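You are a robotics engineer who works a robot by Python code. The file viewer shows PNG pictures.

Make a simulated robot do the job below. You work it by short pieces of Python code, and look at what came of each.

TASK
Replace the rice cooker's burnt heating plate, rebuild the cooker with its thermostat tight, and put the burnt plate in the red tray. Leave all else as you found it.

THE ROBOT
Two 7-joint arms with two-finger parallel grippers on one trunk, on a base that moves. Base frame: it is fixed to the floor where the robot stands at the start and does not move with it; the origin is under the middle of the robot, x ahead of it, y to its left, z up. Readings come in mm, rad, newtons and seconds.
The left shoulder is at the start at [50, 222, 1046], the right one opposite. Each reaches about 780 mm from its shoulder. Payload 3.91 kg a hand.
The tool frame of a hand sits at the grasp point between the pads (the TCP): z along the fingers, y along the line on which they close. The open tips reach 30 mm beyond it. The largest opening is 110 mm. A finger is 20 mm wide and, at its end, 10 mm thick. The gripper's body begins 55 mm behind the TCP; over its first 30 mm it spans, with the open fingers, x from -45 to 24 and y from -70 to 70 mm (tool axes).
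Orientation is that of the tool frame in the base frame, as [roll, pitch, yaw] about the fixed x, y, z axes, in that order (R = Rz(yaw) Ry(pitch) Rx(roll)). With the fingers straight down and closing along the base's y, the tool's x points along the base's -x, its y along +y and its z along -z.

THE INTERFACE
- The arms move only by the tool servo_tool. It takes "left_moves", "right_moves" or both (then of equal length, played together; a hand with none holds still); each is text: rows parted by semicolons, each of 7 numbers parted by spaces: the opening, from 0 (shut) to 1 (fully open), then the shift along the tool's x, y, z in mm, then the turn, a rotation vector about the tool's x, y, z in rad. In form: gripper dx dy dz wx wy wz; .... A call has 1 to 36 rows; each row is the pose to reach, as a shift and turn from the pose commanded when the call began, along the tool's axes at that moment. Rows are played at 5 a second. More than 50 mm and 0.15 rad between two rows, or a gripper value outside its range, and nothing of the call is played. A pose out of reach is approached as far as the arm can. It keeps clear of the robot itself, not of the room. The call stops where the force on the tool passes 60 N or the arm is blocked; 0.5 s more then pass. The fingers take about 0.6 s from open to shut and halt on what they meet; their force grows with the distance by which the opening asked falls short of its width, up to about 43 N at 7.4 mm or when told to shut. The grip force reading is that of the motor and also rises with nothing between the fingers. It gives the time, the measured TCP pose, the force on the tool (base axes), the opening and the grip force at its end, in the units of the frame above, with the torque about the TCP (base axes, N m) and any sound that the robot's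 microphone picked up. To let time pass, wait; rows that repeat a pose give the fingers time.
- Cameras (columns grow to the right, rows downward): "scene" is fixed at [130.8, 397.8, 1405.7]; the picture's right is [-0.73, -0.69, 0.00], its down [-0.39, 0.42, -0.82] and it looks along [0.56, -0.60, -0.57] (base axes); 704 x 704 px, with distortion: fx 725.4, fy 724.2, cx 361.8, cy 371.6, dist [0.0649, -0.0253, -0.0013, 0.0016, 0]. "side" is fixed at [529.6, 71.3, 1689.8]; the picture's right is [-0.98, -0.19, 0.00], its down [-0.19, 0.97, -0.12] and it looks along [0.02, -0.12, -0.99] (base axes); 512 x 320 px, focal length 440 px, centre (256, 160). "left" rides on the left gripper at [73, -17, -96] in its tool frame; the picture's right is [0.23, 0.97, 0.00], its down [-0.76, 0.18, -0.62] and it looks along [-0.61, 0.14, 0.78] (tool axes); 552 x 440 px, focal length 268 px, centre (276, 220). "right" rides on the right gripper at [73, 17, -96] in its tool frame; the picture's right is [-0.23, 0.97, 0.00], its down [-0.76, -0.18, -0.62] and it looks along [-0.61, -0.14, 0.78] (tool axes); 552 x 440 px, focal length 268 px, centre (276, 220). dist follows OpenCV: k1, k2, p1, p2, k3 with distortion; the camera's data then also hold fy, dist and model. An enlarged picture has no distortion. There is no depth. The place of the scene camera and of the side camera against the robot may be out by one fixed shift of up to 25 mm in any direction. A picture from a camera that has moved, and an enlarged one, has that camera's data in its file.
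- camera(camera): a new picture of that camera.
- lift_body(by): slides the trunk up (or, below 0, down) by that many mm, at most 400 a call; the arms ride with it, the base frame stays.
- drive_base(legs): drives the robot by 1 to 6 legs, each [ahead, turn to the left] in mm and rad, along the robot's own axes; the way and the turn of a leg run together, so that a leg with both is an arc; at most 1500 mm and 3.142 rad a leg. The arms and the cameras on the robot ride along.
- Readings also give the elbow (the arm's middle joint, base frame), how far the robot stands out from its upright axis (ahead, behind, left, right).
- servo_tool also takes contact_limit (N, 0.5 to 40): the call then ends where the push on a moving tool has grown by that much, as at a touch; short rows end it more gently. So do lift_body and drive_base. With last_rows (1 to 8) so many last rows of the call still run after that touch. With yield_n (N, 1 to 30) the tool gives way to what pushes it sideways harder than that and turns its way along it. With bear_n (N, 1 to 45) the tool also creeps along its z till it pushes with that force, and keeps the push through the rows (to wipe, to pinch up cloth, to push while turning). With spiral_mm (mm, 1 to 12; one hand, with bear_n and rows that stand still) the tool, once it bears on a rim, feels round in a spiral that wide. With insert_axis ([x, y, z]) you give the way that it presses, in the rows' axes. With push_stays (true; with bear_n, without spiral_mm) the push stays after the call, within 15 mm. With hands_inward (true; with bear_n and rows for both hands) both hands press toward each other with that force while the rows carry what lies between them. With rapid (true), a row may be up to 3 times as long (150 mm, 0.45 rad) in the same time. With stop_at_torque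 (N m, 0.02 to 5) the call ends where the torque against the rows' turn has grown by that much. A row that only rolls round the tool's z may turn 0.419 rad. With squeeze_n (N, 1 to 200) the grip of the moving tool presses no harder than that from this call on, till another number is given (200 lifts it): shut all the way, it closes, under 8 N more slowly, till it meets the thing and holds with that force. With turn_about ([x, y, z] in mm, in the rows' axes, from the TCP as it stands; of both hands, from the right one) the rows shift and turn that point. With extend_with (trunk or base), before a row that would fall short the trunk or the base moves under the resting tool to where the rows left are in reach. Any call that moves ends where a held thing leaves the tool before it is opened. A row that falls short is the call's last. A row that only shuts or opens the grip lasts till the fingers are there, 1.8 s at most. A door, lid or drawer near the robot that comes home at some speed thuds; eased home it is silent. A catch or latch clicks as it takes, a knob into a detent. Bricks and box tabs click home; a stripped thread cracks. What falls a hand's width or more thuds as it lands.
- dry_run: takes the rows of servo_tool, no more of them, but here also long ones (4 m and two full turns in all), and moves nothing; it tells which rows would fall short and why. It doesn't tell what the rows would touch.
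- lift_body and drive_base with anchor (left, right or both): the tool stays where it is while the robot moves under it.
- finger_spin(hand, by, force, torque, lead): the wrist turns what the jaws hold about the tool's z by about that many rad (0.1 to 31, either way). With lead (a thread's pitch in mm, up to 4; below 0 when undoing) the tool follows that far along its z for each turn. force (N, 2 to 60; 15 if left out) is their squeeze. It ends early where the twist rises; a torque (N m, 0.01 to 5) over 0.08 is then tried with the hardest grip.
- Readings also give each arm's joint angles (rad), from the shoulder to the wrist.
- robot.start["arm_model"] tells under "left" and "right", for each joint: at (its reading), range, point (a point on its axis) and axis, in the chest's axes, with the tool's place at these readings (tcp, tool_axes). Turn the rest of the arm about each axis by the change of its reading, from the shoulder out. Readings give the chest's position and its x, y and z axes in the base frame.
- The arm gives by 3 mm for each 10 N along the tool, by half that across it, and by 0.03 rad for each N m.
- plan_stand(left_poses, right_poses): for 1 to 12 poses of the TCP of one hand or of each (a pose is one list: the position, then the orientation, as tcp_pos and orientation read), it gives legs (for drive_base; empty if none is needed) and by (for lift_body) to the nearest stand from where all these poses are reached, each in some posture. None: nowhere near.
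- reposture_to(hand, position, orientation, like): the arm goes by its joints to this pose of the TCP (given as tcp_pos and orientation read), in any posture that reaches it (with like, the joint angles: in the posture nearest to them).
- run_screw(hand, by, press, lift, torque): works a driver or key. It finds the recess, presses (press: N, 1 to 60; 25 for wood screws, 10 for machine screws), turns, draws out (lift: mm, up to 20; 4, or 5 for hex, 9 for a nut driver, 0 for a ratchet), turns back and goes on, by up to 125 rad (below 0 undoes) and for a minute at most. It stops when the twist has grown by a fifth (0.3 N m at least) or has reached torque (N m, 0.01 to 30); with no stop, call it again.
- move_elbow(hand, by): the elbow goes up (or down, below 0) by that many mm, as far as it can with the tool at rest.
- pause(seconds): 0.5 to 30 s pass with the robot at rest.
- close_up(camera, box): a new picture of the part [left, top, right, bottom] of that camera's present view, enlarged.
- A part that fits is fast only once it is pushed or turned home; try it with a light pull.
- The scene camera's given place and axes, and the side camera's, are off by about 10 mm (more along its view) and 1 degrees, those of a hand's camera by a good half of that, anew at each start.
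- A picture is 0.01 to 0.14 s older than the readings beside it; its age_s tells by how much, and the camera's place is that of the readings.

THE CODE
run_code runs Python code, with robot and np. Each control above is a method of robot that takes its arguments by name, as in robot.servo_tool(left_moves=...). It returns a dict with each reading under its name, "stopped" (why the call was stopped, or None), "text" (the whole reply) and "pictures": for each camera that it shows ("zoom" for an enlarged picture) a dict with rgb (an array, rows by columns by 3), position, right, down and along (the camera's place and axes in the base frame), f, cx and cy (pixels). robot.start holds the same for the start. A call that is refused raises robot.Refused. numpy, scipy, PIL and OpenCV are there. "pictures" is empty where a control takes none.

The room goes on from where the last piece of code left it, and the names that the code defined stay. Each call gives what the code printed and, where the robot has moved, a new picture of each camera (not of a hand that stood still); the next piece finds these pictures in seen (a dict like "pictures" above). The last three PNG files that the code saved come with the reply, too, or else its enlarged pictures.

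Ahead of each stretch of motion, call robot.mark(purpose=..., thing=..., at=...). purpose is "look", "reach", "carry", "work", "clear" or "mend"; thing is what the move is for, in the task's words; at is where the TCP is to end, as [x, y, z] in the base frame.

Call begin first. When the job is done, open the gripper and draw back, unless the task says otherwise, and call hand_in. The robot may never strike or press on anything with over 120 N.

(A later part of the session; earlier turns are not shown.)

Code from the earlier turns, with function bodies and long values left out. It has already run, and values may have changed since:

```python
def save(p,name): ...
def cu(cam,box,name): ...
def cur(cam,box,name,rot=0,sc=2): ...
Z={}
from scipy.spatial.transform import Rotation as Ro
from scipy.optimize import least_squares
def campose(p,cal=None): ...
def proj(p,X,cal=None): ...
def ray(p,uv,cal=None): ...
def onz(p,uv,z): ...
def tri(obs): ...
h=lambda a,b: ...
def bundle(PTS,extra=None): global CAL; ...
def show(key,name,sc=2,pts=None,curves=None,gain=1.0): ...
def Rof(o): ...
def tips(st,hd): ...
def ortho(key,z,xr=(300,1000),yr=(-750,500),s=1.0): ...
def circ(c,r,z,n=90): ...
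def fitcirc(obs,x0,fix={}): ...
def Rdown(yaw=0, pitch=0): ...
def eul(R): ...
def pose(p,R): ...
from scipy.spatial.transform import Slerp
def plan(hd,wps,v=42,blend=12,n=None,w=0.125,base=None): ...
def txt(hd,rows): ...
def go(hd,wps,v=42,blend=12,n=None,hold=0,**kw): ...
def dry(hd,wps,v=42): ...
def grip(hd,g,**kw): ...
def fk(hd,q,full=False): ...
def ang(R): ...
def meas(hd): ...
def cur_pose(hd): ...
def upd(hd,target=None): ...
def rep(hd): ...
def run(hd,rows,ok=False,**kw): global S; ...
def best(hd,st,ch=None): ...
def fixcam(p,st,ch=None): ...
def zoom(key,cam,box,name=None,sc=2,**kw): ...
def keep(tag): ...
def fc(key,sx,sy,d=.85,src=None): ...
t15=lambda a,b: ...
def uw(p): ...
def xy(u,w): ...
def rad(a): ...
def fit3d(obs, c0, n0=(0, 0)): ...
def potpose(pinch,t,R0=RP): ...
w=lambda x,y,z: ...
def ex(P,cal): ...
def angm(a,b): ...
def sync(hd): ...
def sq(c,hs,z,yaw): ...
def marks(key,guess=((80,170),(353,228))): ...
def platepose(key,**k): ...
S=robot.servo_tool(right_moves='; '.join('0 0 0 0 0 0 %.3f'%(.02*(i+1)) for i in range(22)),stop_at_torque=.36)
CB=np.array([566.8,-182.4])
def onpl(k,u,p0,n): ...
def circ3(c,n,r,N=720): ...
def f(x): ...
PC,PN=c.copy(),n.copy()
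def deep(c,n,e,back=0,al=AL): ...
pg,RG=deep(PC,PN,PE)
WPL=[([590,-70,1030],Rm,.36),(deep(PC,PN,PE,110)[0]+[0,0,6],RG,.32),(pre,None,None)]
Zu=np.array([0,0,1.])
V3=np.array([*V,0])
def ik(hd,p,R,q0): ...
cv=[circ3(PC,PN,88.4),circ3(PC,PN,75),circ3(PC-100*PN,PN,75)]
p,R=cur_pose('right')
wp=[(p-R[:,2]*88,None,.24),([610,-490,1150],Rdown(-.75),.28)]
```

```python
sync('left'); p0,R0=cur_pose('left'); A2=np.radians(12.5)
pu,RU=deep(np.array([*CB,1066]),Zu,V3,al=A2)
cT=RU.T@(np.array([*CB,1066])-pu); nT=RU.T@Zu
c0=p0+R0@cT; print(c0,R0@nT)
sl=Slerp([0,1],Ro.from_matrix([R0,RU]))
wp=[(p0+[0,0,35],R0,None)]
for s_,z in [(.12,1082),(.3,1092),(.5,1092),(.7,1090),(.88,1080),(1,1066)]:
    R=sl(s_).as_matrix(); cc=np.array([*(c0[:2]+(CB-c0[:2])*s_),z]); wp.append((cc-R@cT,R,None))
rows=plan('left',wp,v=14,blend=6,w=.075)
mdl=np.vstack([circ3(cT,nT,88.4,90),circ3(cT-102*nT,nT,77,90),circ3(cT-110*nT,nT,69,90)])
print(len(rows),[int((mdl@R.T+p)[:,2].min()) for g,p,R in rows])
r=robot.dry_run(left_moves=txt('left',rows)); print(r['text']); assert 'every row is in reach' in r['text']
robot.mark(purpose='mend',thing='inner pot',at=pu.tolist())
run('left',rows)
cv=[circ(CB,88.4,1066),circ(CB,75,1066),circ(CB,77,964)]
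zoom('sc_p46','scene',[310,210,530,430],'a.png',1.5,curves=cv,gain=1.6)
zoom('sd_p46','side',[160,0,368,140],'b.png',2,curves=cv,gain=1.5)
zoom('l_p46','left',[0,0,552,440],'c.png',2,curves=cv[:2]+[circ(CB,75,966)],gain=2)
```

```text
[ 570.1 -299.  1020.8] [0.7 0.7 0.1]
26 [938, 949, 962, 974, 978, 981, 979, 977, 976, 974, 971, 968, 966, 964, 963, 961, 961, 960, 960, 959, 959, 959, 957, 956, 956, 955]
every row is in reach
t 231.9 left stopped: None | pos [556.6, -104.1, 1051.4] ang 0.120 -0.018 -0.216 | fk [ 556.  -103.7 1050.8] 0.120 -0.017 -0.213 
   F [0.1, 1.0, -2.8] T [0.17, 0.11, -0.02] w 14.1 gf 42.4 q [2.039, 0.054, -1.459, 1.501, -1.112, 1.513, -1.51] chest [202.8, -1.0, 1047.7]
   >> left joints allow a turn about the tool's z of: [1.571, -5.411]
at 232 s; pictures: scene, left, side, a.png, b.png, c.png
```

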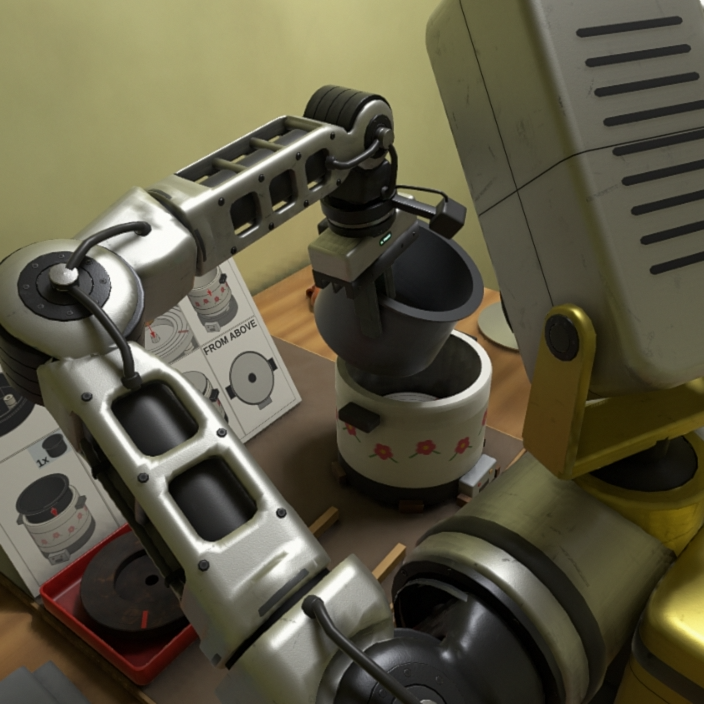

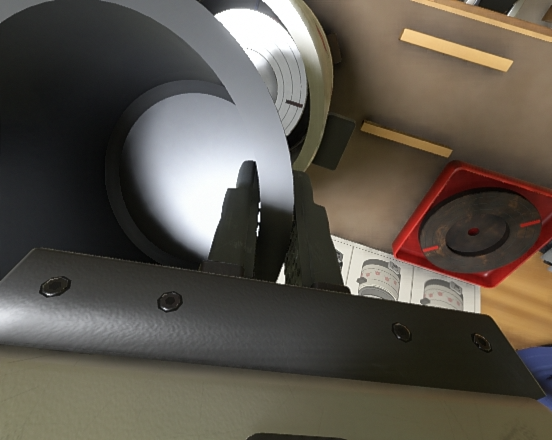

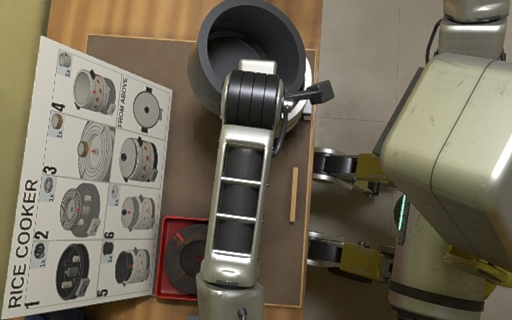

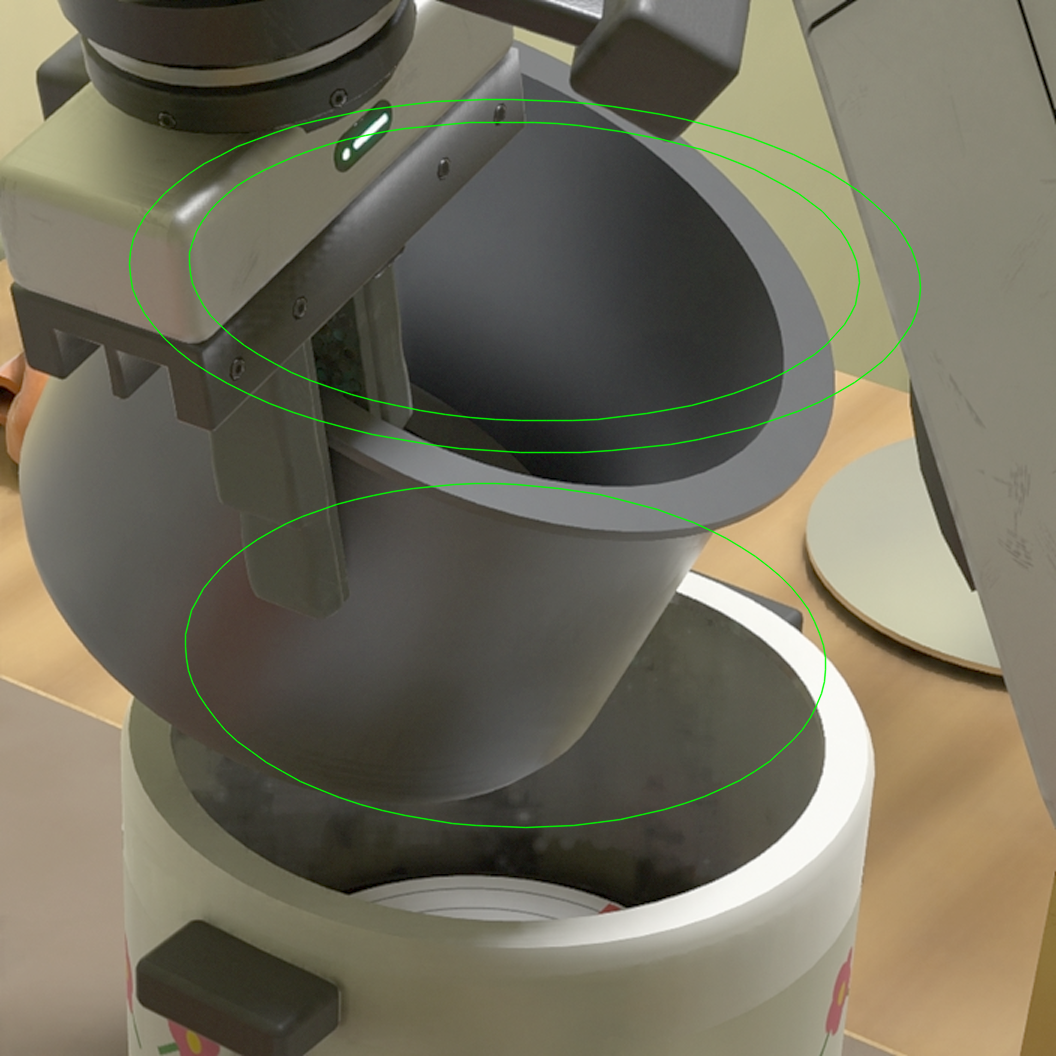

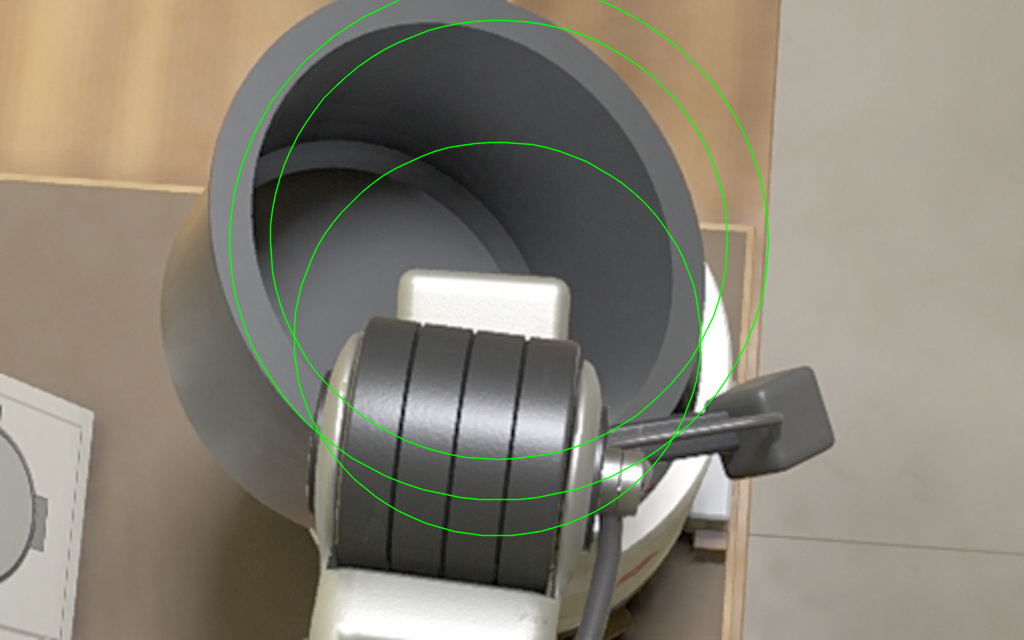

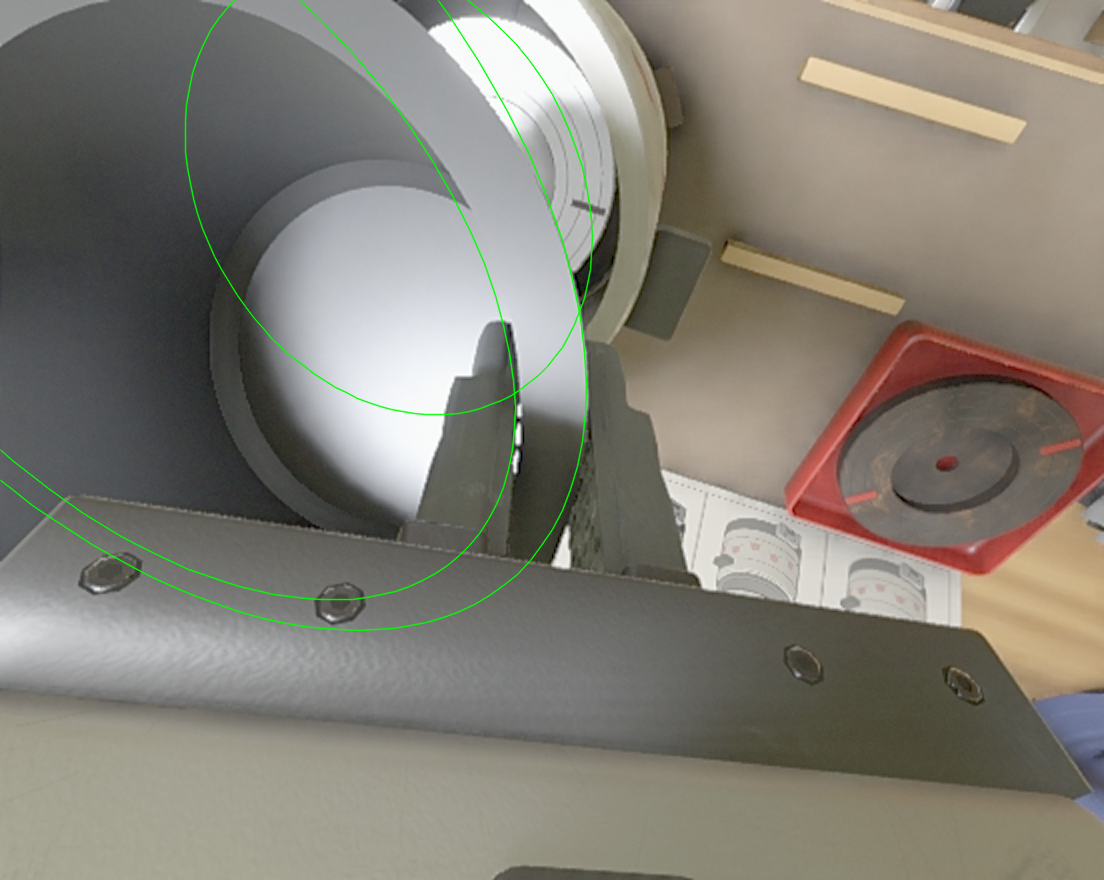

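```python
def fitpot(ob,c0,n0):
    def f(x):
        c=x[:3]; n=np.array([x[3],x[4],1.]); n/=np.linalg.norm(n); r=[]
        for k,u,rr,dz in ob:
            uv=proj(Z[k],circ3(c-dz*n,n,rr,360)); i=np.argmin(np.linalg.norm(uv[:-1]-u,axis=1)); tv=uv[i+1]-uv[i-1 if i else -2]; tv/=np.linalg.norm(tv); dv=np.array(u)-uv[i]
            r.append((dv[0]*tv[1]-dv[1]*tv[0])*np.linalg.norm(campose(Z[k])[0]-c)/Z[k]['f'])
        return r
    s=least_squares(f,[*c0,*n0],x_scale=[1,1,1,.01,.01],loss='soft_l1'); n=np.array([*s.x[3:],1]); n/=np.linalg.norm(n)
    print('c',s.x[:3],'n',n.round(3).tolist(),'tilt',np.degrees(np.arccos(n[2])).round(1),np.round(s.fun,1)); return s.x[:3],n
ob=[('sc_p46',t15(*u),88.4,0) for u in [(834,385),(640,531),(450,493),(760,217),(560,65)]]+[('sc_p46',t15(*u),75,0) for u in [(783,365),(615,486),(450,447),(700,205),(560,100)]]+[('sd_p46',h(*u),88.4,0) for u in [(210,200),(333,2),(510,3),(704,290),(640,103),(270,385)]]+[('sd_p46',h(*u),75,0) for u in [(252,205),(425,22),(672,285),(320,388),(600,110)]]+[('l_p46',h(*u),88.4,0) for u in [(395,3),(520,140),(585,330)]]+[('l_p46',h(*u),75,0) for u in [(3,47),(100,1),(270,5),(400,100),(470,208)]]
c1,n1=fitpot(ob,[575,-180,1070],[-.5,-.1])
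sync('left'); p0,R0=cur_pose('left'); cT=R0.T@(c1-p0); nT=R0.T@n1; print(cT,nT.round(3).tolist())
def potmdl(): return np.vstack([circ3(cT,nT,88.4,90)]+[circ3(cT-d*nT,nT,77,90) for d in range(12,103,6)]+[circ3(cT-110*nT,nT,r,90) for r in (69,60,50,40,30,20,10)])
def clr(p,R):
    X=potmdl()@R.T+p; r=np.linalg.norm(X[:,:2]-CB,axis=1); dr=np.maximum(np.maximum(80-r,r-93),0); dz=np.maximum(X[:,2]-942,0); return round(float(np.hypot(dr,dz).min()),1),int(X[:,2].min())
print(clr(p0,R0))
ax=np.cross(n1,Zu); Rl=Ro.from_rotvec(ax/np.linalg.norm(ax)*np.arccos(n1[2])).as_matrix()@R0
pl_=np.array([*CB,1064])-Rl@cT; print(pl_,Rl.round(2).tolist())
tp=np.array([[sx*10,sy,30] for sx in(-1,1) for sy in (7,17)])@Rl.T+pl_; print('outer tip below rim',1064-tp[:,2],np.linalg.norm(tp[:,:2]-CB,axis=1))
bd=np.array([[x,y,z] for x in(-45,24) for y in (-70,70) for z in (-55,-100)])@Rl.T+pl_; print(bd-[*CB,1064])
```

```text
c [ 574.7 -178.1 1067.1] n [-0.376, -0.107, 0.92] tilt 23.0 [ 0.8 -0.1 -0.1  0.  -0.3  0.3 -0.1  0.8  0.9  0.4  0.2 -0.6 -0.1  1.8  0.9 -0.6  0.3 -1.   1.  -1.4  1.8  0.5 -0.3  0.7 -0.9 -1.4 -4.5 -2.2  0.3]
[ -9.3 -77.6   0.3] [0.395, -0.254, -0.883]
(16.1, 938)
[ 542.1 -109.9 1048.2] [[-0.91, -0.21, -0.35], [-0.1, 0.94, -0.31], [0.39, -0.25, -0.88]]
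outer tip below rim [48.  50.5 40.1 42.6] [75.8 85.4 82.5 91.6]
[[ 50.3  28.1  32.8]
 [ 65.9  42.3  72.5]
 [ 20.8 160.3  -2.7]
 [ 36.4 174.4  37. ]
 [-12.8  21.4  60. ]
 [  2.9  35.5  99.8]
 [-42.3 153.5  24.5]
 [-26.6 167.7  64.3]]
at 232 s; pictures: none, as the robot has not moved
```

```python
sl=Slerp([0,1],Ro.from_matrix([R0,Rl])); wp=[]
for s_,z in [(.33,1070),(.66,1069),(1,1064)]:
    R=sl(s_).as_matrix(); cc=np.array([*(c1[:2]+(CB-c1[:2])*s_),z]); wp.append((cc-R@cT,R,None))
rows=plan('left',wp,v=10,blend=3,w=.07); print([clr(p,R) for g,p,R in rows])
r=robot.dry_run(left_moves=txt('left',rows)); print(r['text']); assert 'every row is in reach' in r['text']
robot.mark(purpose='mend',thing='inner pot',at=pl_.tolist())
run('left',rows)
cv=[circ(CB,88.4,1064),circ(CB,75,1064),circ(CB,77,962)]
zoom('sc_p47','scene',[310,210,530,430],'a.png',1.5,curves=cv,gain=1.6)
zoom('sd_p47','side',[160,0,368,140],'b.png',2,curves=cv,gain=1.5)
zoom('l_p47','left',[0,0,552,440],'c.png',2,curves=cv[:2]+[circ(CB,75,964)],gain=2)
```

```text
[(16.9, 940), (18.4, 942), (19.7, 946), (19.8, 948), (19.1, 950), (17.5, 952), (16.4, 953), (16.3, 953)]
every row is in reach
t 233.9 left stopped: None | pos [542.4, -108.1, 1050.0] ang 0.227 0.354 -0.345 | fk [ 542.2 -109.8 1049.1] 0.228 0.353 -0.348 
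   F [0.0, 0.7, -2.2] T [0.19, 0.03, -0.01] w 14.1 gf 42.7 q [1.871, 0.058, -1.377, 1.375, -0.897, 1.555, -1.545] chest [202.8, -1.2, 1047.7]
   >> left joints allow a turn about the tool's z of: [1.571, -5.411]
at 234 s; pictures: scene, left, side, a.png, b.png, c.png
```

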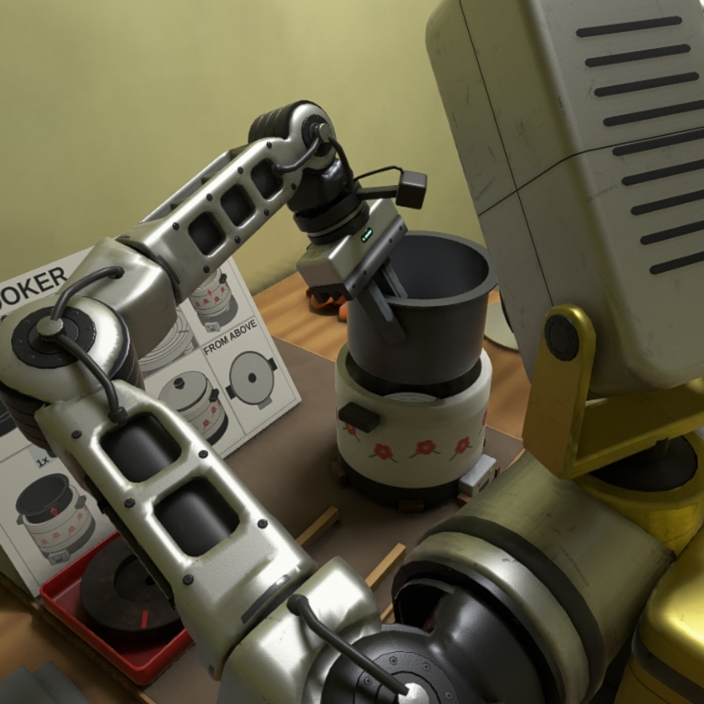

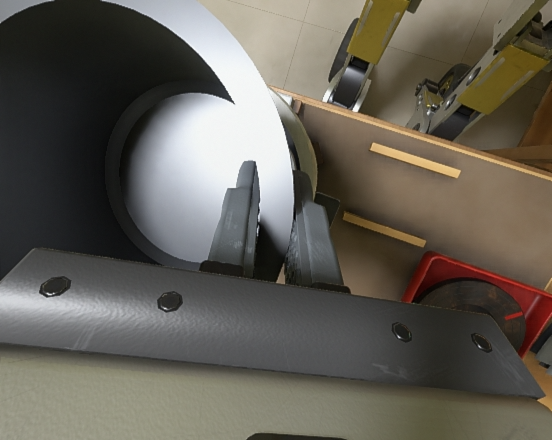

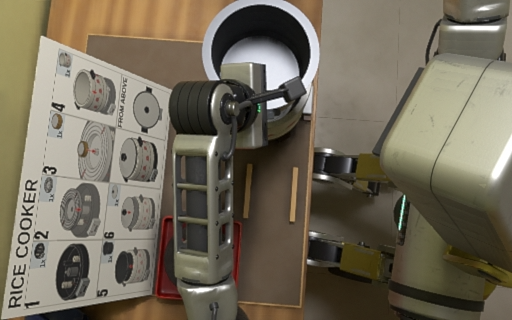

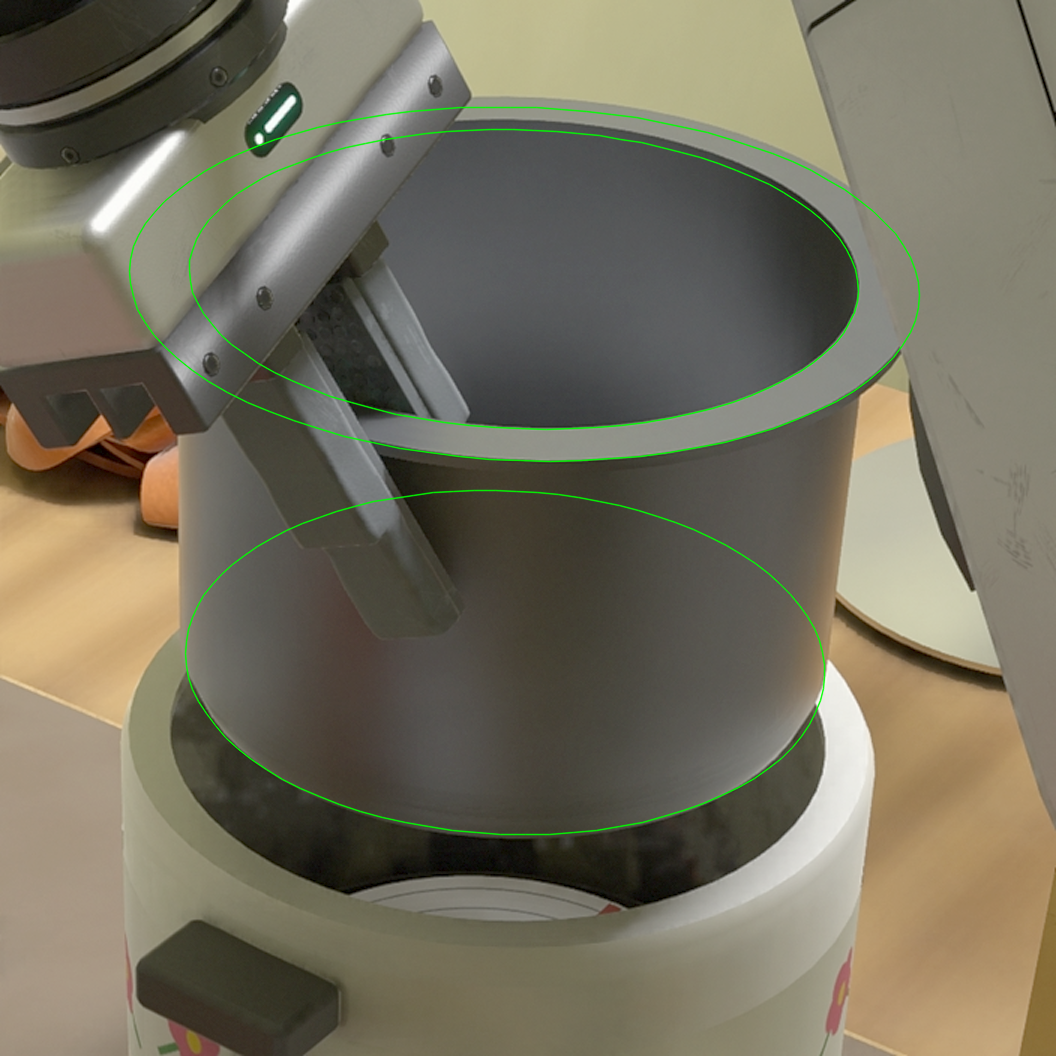

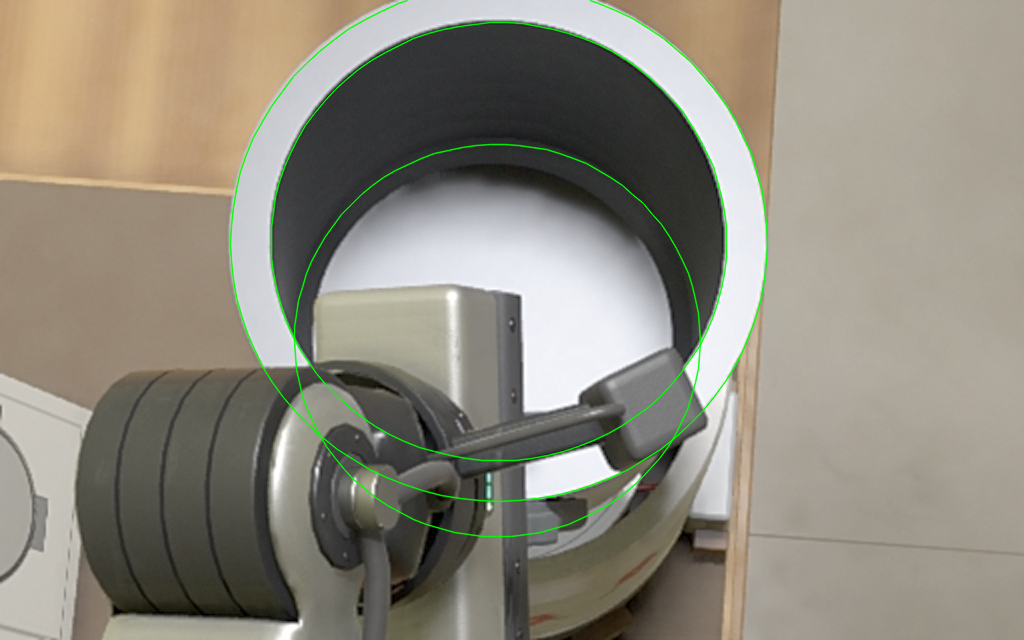

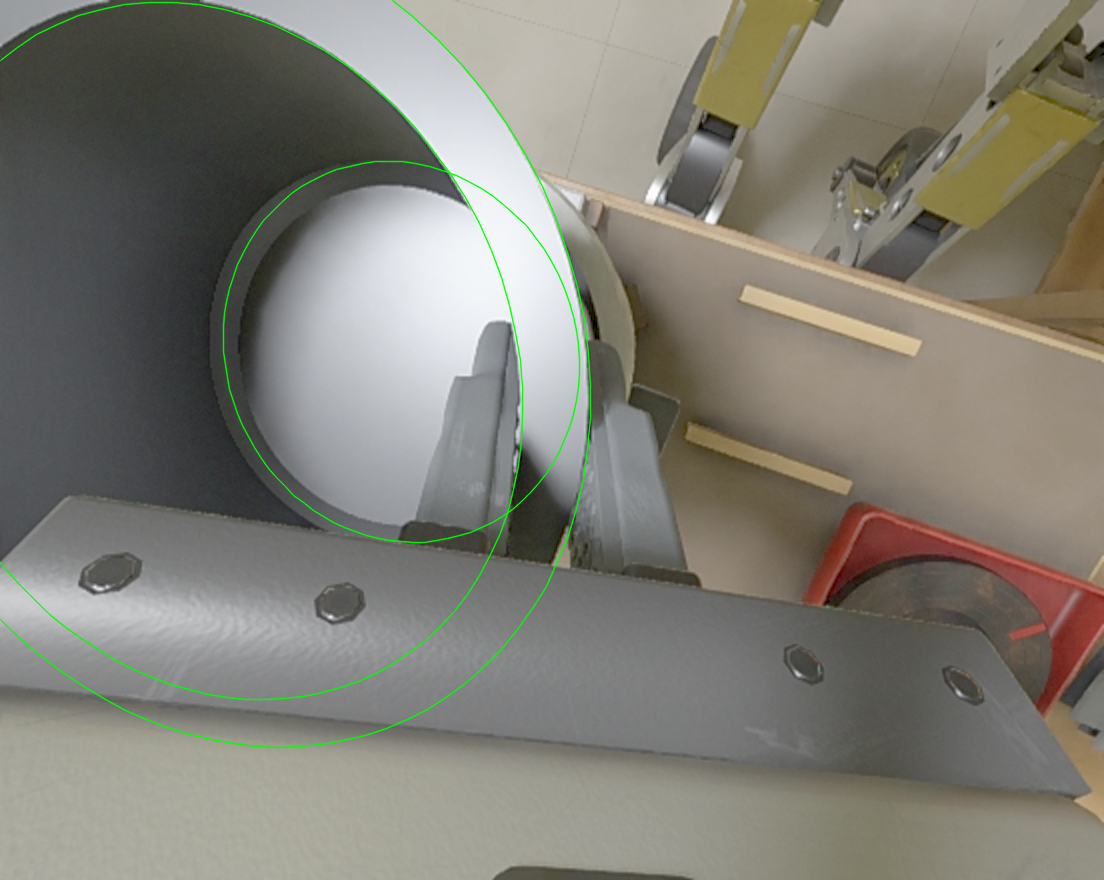

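```python
ob=[('sc_p47',t15(*u),88.4,0) for u in [(500,96),(700,120),(830,180),(550,461),(780,425),(890,362)]]+[('sc_p47',t15(*u),75,0) for u in [(500,119),(700,147),(858,285),(550,428),(750,397)]]+[('sd_p47',h(*u),88.4,0) for u in [(229,240),(767,240),(300,66),(700,70)]]+[('sd_p47',h(*u),75,0) for u in [(270,240),(725,240),(500,20)]]+[('l_p47',h(*u),88.4,0) for u in [(395,3),(520,140),(585,330)]]+[('l_p47',h(*u),75,0) for u in [(3,47),(100,1),(400,102),(470,208)]]+[('l_p47',h(*u),75,100) for u in [(209,345),(385,159),(255,220),(270,492)]]+[('sd_p47',h(495,138),75,100)]
c1,n1=fitpot(ob,[*CB,1064],[0,0])
sync('left'); p0,R0=cur_pose('left'); cT=R0.T@(c1-p0); nT=R0.T@n1
si=[('sc_p47',t15(*u)) for u in [(170,735),(825,745),(515,920),(300,872),(720,872)]]+[('sd_p45',h(*u)) for u in [(0,412),(130,265)]][:0]
cs=fitcirc(si,[*CB,941.8,80],{2:941.8,3:80}); print(cs); CS=cs[0][:2]
print('bottom centre now',c1-102*n1)
ax=np.cross(n1,Zu); Rl=Ro.from_rotvec(ax).as_matrix()@R0
at=lambda z:np.array([*CS,z])-Rl@cT
assert np.linalg.norm(CS-CB)<2.5 and n1[2]>.998
robot.mark(purpose='carry',thing='inner pot',at=at(997).tolist())
go('left',[(at(1054),Rl,None),(at(997),None,None)],v=5,blend=2,contact_limit=5)
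cv=[circ(CS,88.4,997),circ(CS,75,997)]
zoom('sc_p48','scene',[320,260,510,450],'a.png',1.5,curves=cv,gain=1.6)
zoom('sd_p48','side',[160,0,368,140],'b.png',2,curves=cv,gain=1.5)
```

```text
c [ 566.7 -182.4 1065.4] n [-0.014, 0.016, 1.0] tilt 1.2 [ 0.3  0.2  1.8  0.4  0.3 -0.5  0.2  0.1  0.2  0.4 -0.4 -0.2  0.2  0.4  0.3 -0.1  0.6  0.4  0.5 -0.5  0.3  0.2 -0.7 -1.5  0.4 -1.3 -0.7 -0.2 -1.8
 -0.4]
(array([ 567. , -181. ,  941.8,   80. ]), 0.71)
bottom centre now [ 568.  -183.9  963.4]
t 236.1 left stopped: stopped in row 9 (left hand): the force on the tool changed by as much as was asked; the commanded pose now lies on the row's line, as far along as the tool got | pos [542.2, -107.7, 1020.9] ang 0.231 0.363 -0.334 | fk [ 542.6 -108.7 1020.8] 0.231 0.362 -0.334 
   F [0.5, 0.3, -2.5] T [0.22, 0.06, 0.01] w 14.1 gf 43.0 q [1.836, 0.07, -1.426, 1.415, -0.913, 1.511, -1.555] chest [202.8, -1.0, 1047.5]
   >> left joints allow a turn about the tool's z of: [1.571, -5.411]
   >> stopped in row 9 (left hand): the force on the tool changed by as much as was asked; the commanded pose now lies on the row's line, as far along as the tool got
Traceback (most recent call last):
  File "code71", line 12, in <module>
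    go('left',[(at(1054),Rl,None),(at(997),None,None)],v=5,blend=2,contact_limit=5)
    ~~^^^^^^^^^^^^^^^^^^^^^^^^^^^^^^^^^^^^^^^^^^^^^^^^^^^^^^^^^^^^^^^^^^^^^^^^^^^^^
  File "code13", line 42, in go
    rows=plan(hd,wps,v,blend,n); return run(hd,rows+[rows[-1]]*hold,**kw)
                                        ~~~^^^^^^^^^^^^^^^^^^^^^^^^^^^^^^
  File "code18", line 6, in run
    if S['stopped'] and not (ok and 'left the tool' not in S['stopped']): raise RuntimeError('stopped: '+S['stopped'])
                                                                          ^^^^^^^^^^^^^^^^^^^^^^^^^^^^^^^^^^^^^^^^^^^^
RuntimeError: stopped: stopped in row 9 (left hand): the force on the tool changed by as much as was asked; the commanded pose now lies on the row's line, as far along as the tool got
at 236 s; pictures: scene, left, side
```

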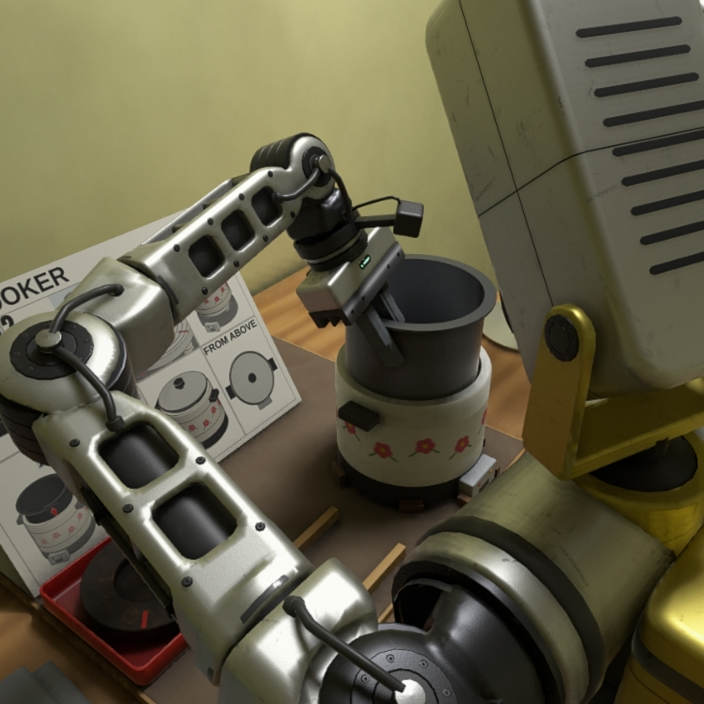

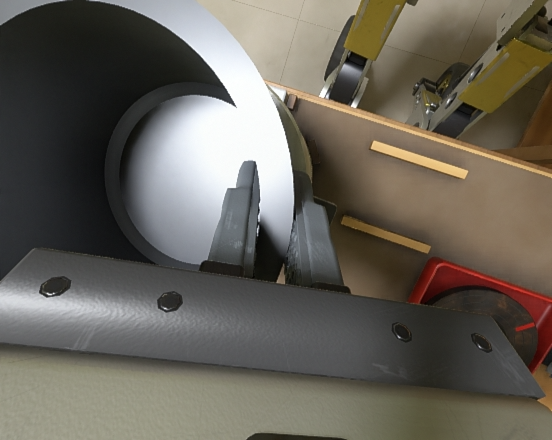

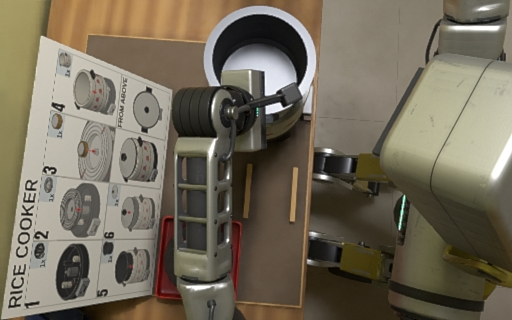

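```python
sync('left'); p0,R0=cur_pose('left'); cc=p0+R0@cT; print(cc,(R0@nT).round(3).tolist())
cv=[circ(cc,88.4,cc[2]),circ(cc,75,cc[2])]
zoom('sc_p48','scene',[320,250,510,440],'a.png',1.5,curves=cv,gain=1.8)
zoom('sd_p48','side',[160,0,368,140],'b.png',2,curves=cv,gain=1.5)
zoom('l_p48','left',[0,0,552,440],'c.png',2,curves=cv+[circ(cc,75,cc[2]-98)],gain=2)
```

```text
[ 567.  -181.8 1035.5] [-0.004, 0.001, 1.0]
at 236 s; pictures: a.png, b.png, c.png
```

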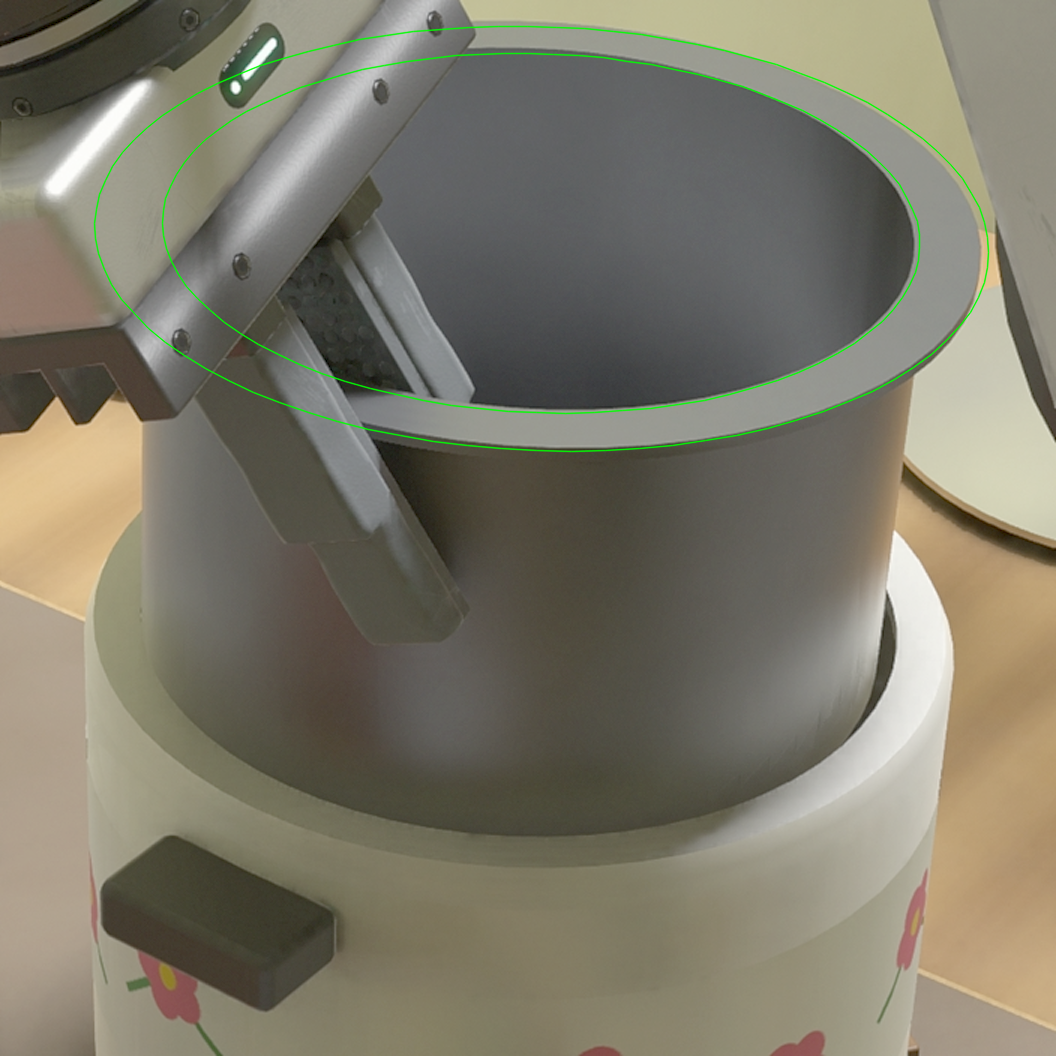

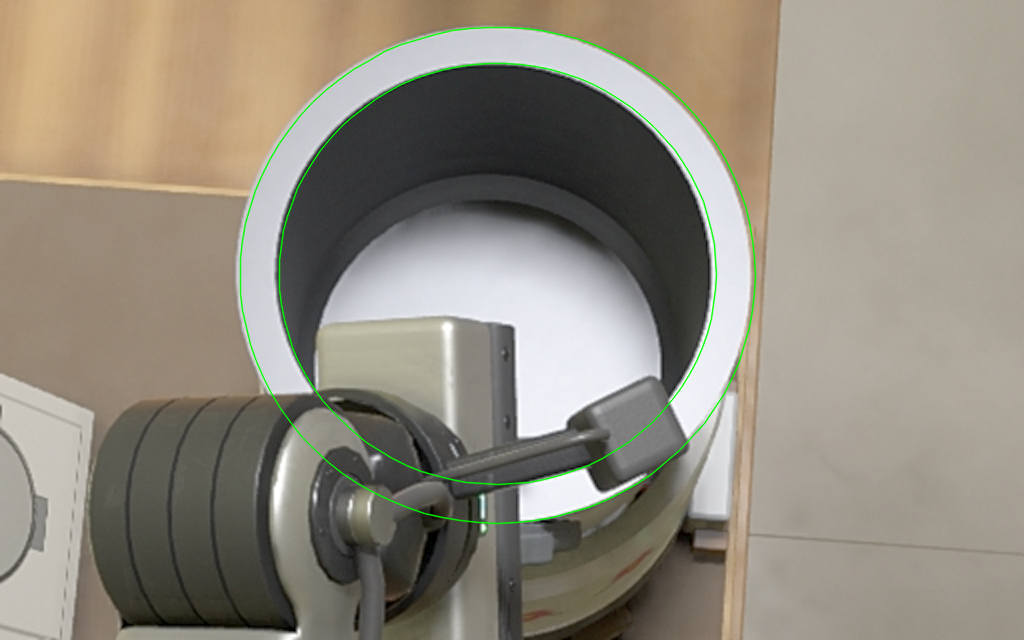

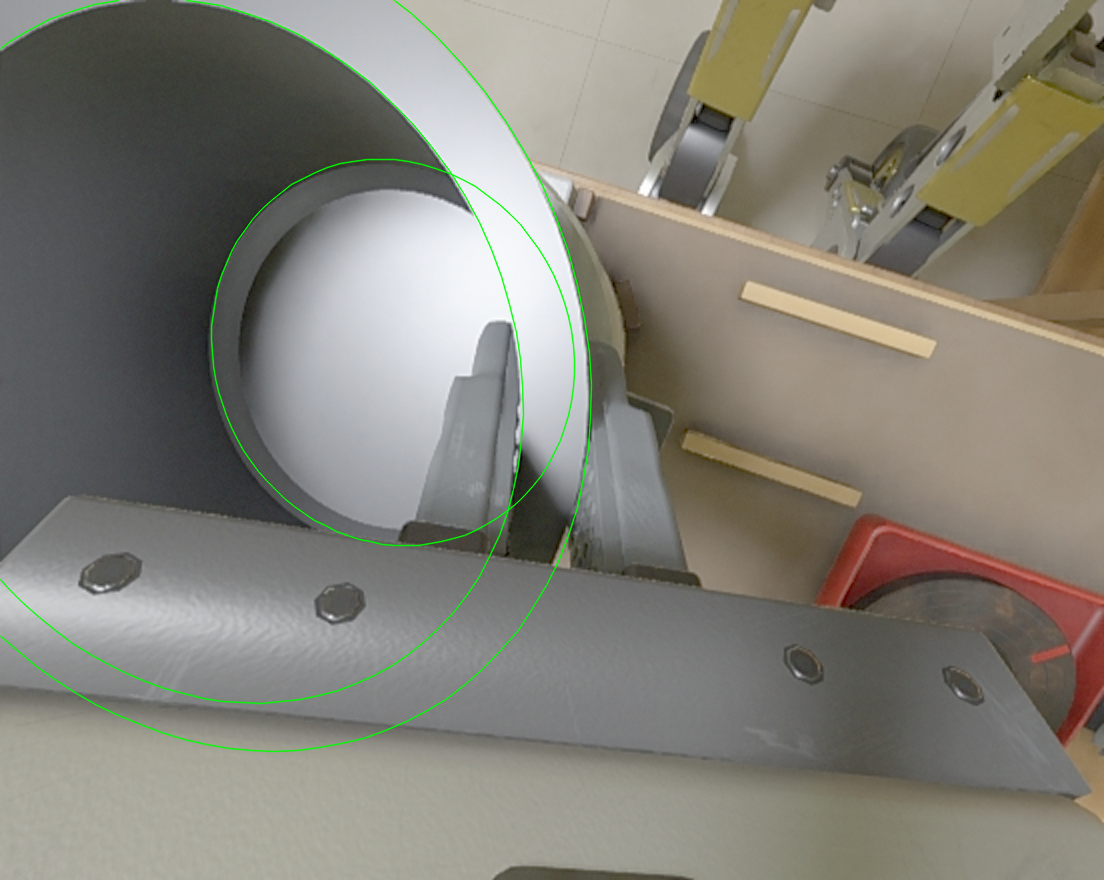

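```python
d=np.array([-1.8,-1.0,0]); Rl=Ro.from_rotvec([0,.01,0]).as_matrix()@R0
tgt=cc+d; tgt[2]=996.5; pt=tgt-Rl@cT
robot.mark(purpose='carry',thing='inner pot',at=pt.tolist())
go('left',[([*pt[:2],p0[2]-3],Rl,None),(pt,None,None)],v=4.5,blend=1,contact_limit=5)
sync('left'); p0,R0=cur_pose('left'); cc=p0+R0@cT; print(cc)
cv=[circ(CB,88.4,997),circ(CB,75,997)]
zoom('sc_p49','scene',[320,260,510,450],'a.png',1.5,curves=cv,gain=1.6)
zoom('sd_p49','side',[160,0,368,140],'b.png',2,curves=cv,gain=1.5)
```

```text
t 238.5 left stopped: None | pos [539.9, -109.2, 983.7] ang 0.237 0.371 -0.334 | fk [ 540.3 -109.3  983.6] 0.236 0.370 -0.334 
   F [0.0, 0.2, -3.1] T [0.18, 0.12, -0.04] w 14.1 gf 42.2 q [1.77, 0.084, -1.466, 1.473, -0.963, 1.449, -1.553] chest [202.8, -1.1, 1047.5]
   >> left joints allow a turn about the tool's z of: [1.571, -5.411]
[ 564.9 -182.7  998. ]
at 238 s; pictures: scene, left, side, a.png, b.png
```

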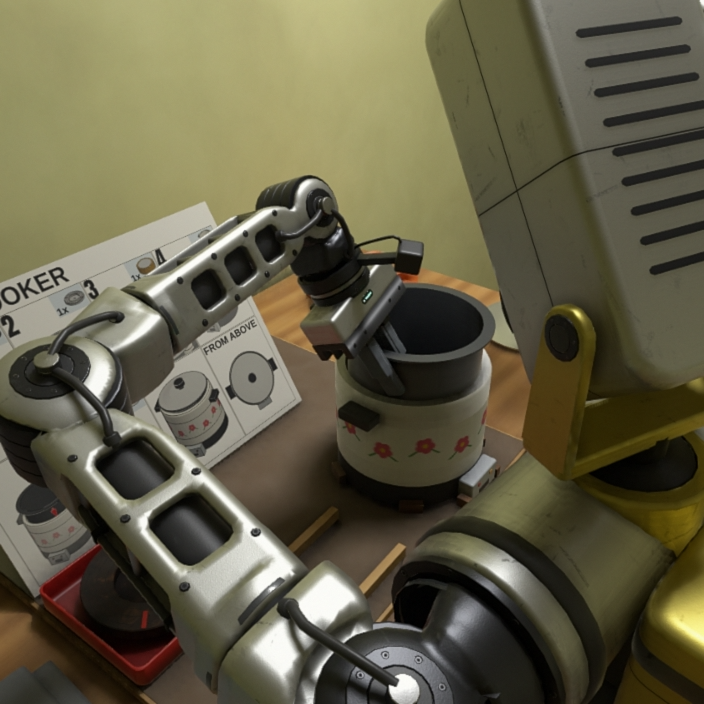

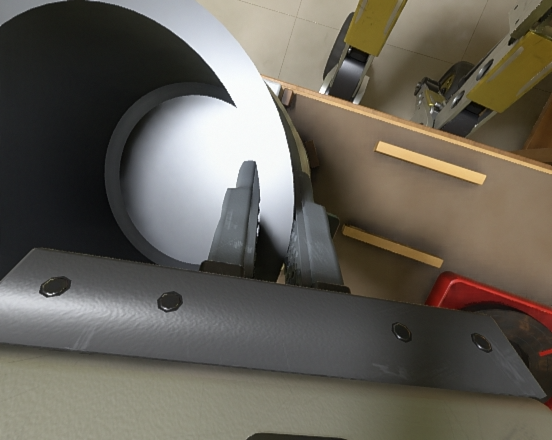

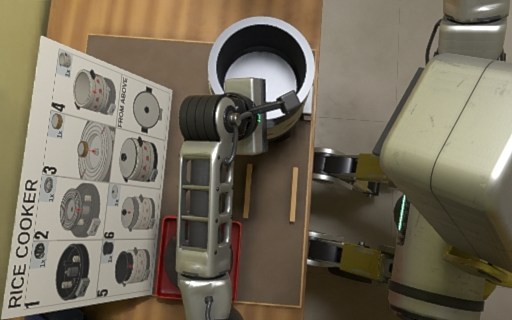

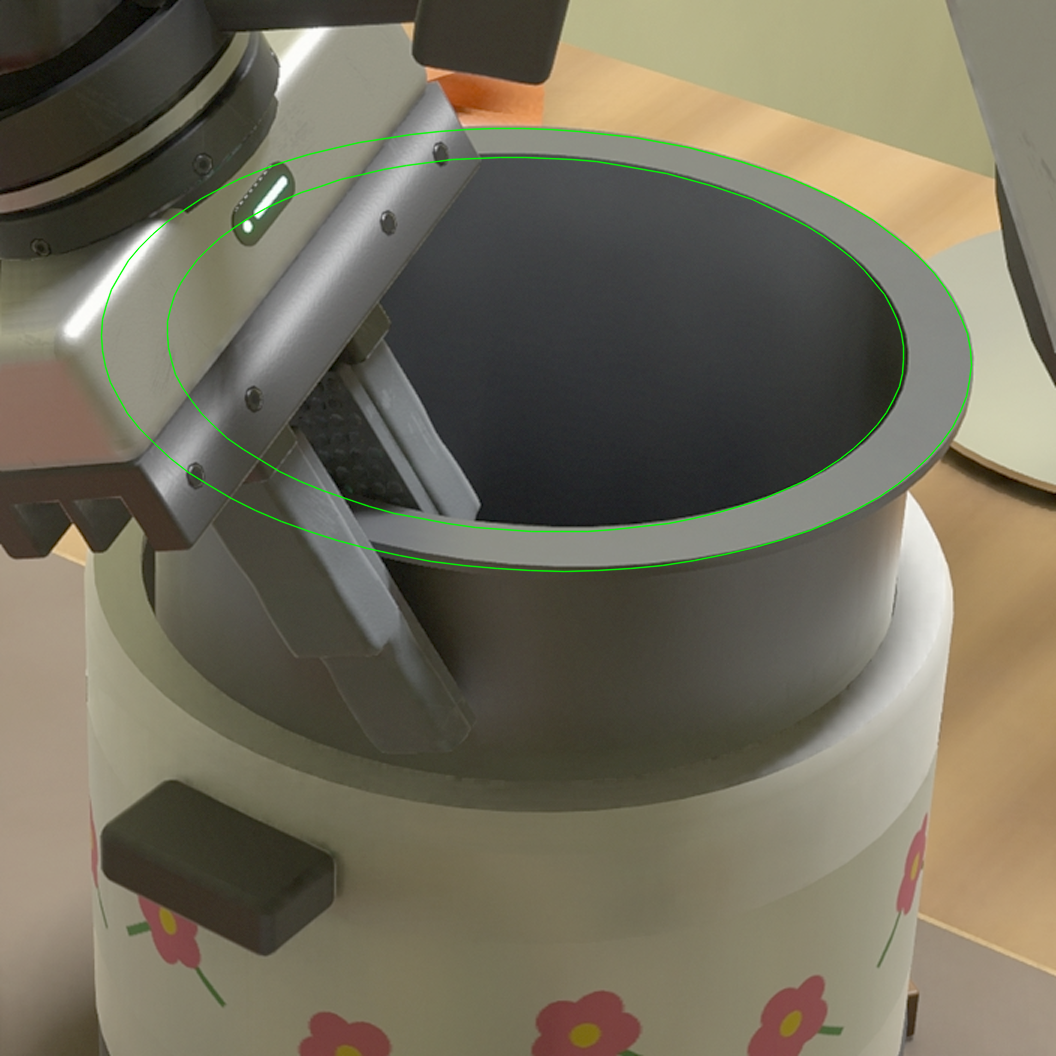

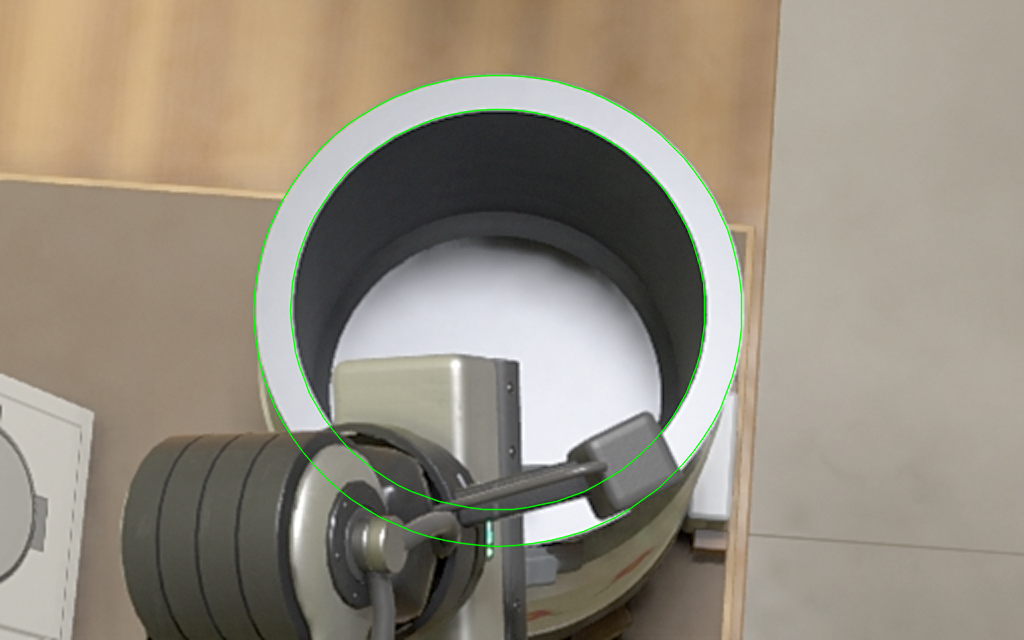

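```python
sync('right'); CP=np.array([566.6,-182.6]); R9=Rdown(0); g9=CP+81.4*rad(-np.pi/2)
pg,Rg=potpose([*g9,996.5],.06,R9)
wp=[(pg-Rg[:,2]*62,Rg,.27),(pg,None,.26)]
r=robot.dry_run(right_moves=txt('right',plan('right',wp,v=34,blend=8))); print(r['text']); assert 'every row is in reach' in r['text']
robot.mark(purpose='reach',thing='inner pot',at=pg.tolist())
go('right',wp,v=34,blend=8)
zoom('r_p50','right',[170,70,420,270],'a.png',curves=[circ(CP,88.4,997.7),circ(CP,75,997.7)],gain=1.6)
```

```text
every row is in reach
t 241.1 right stopped: None | pos [565.6, -264.7, 1018.7] ang 0.000 0.003 0.064 | fk [ 566.  -265.1 1016.3] 0.001 0.003 0.061 
   F [-0.4, 0.6, 0.2] T [0.01, 0.02, -0.01] w 27.4 gf 0.1 q [-0.38, 2.22, 0.654, 1.974, -0.904, 1.456, -2.436] chest [202.8, -1.0, 1047.5]
   >> right joints allow a turn about the tool's z of: [5.585, -0.698]
at 241 s; pictures: scene, right, side, a.png
```

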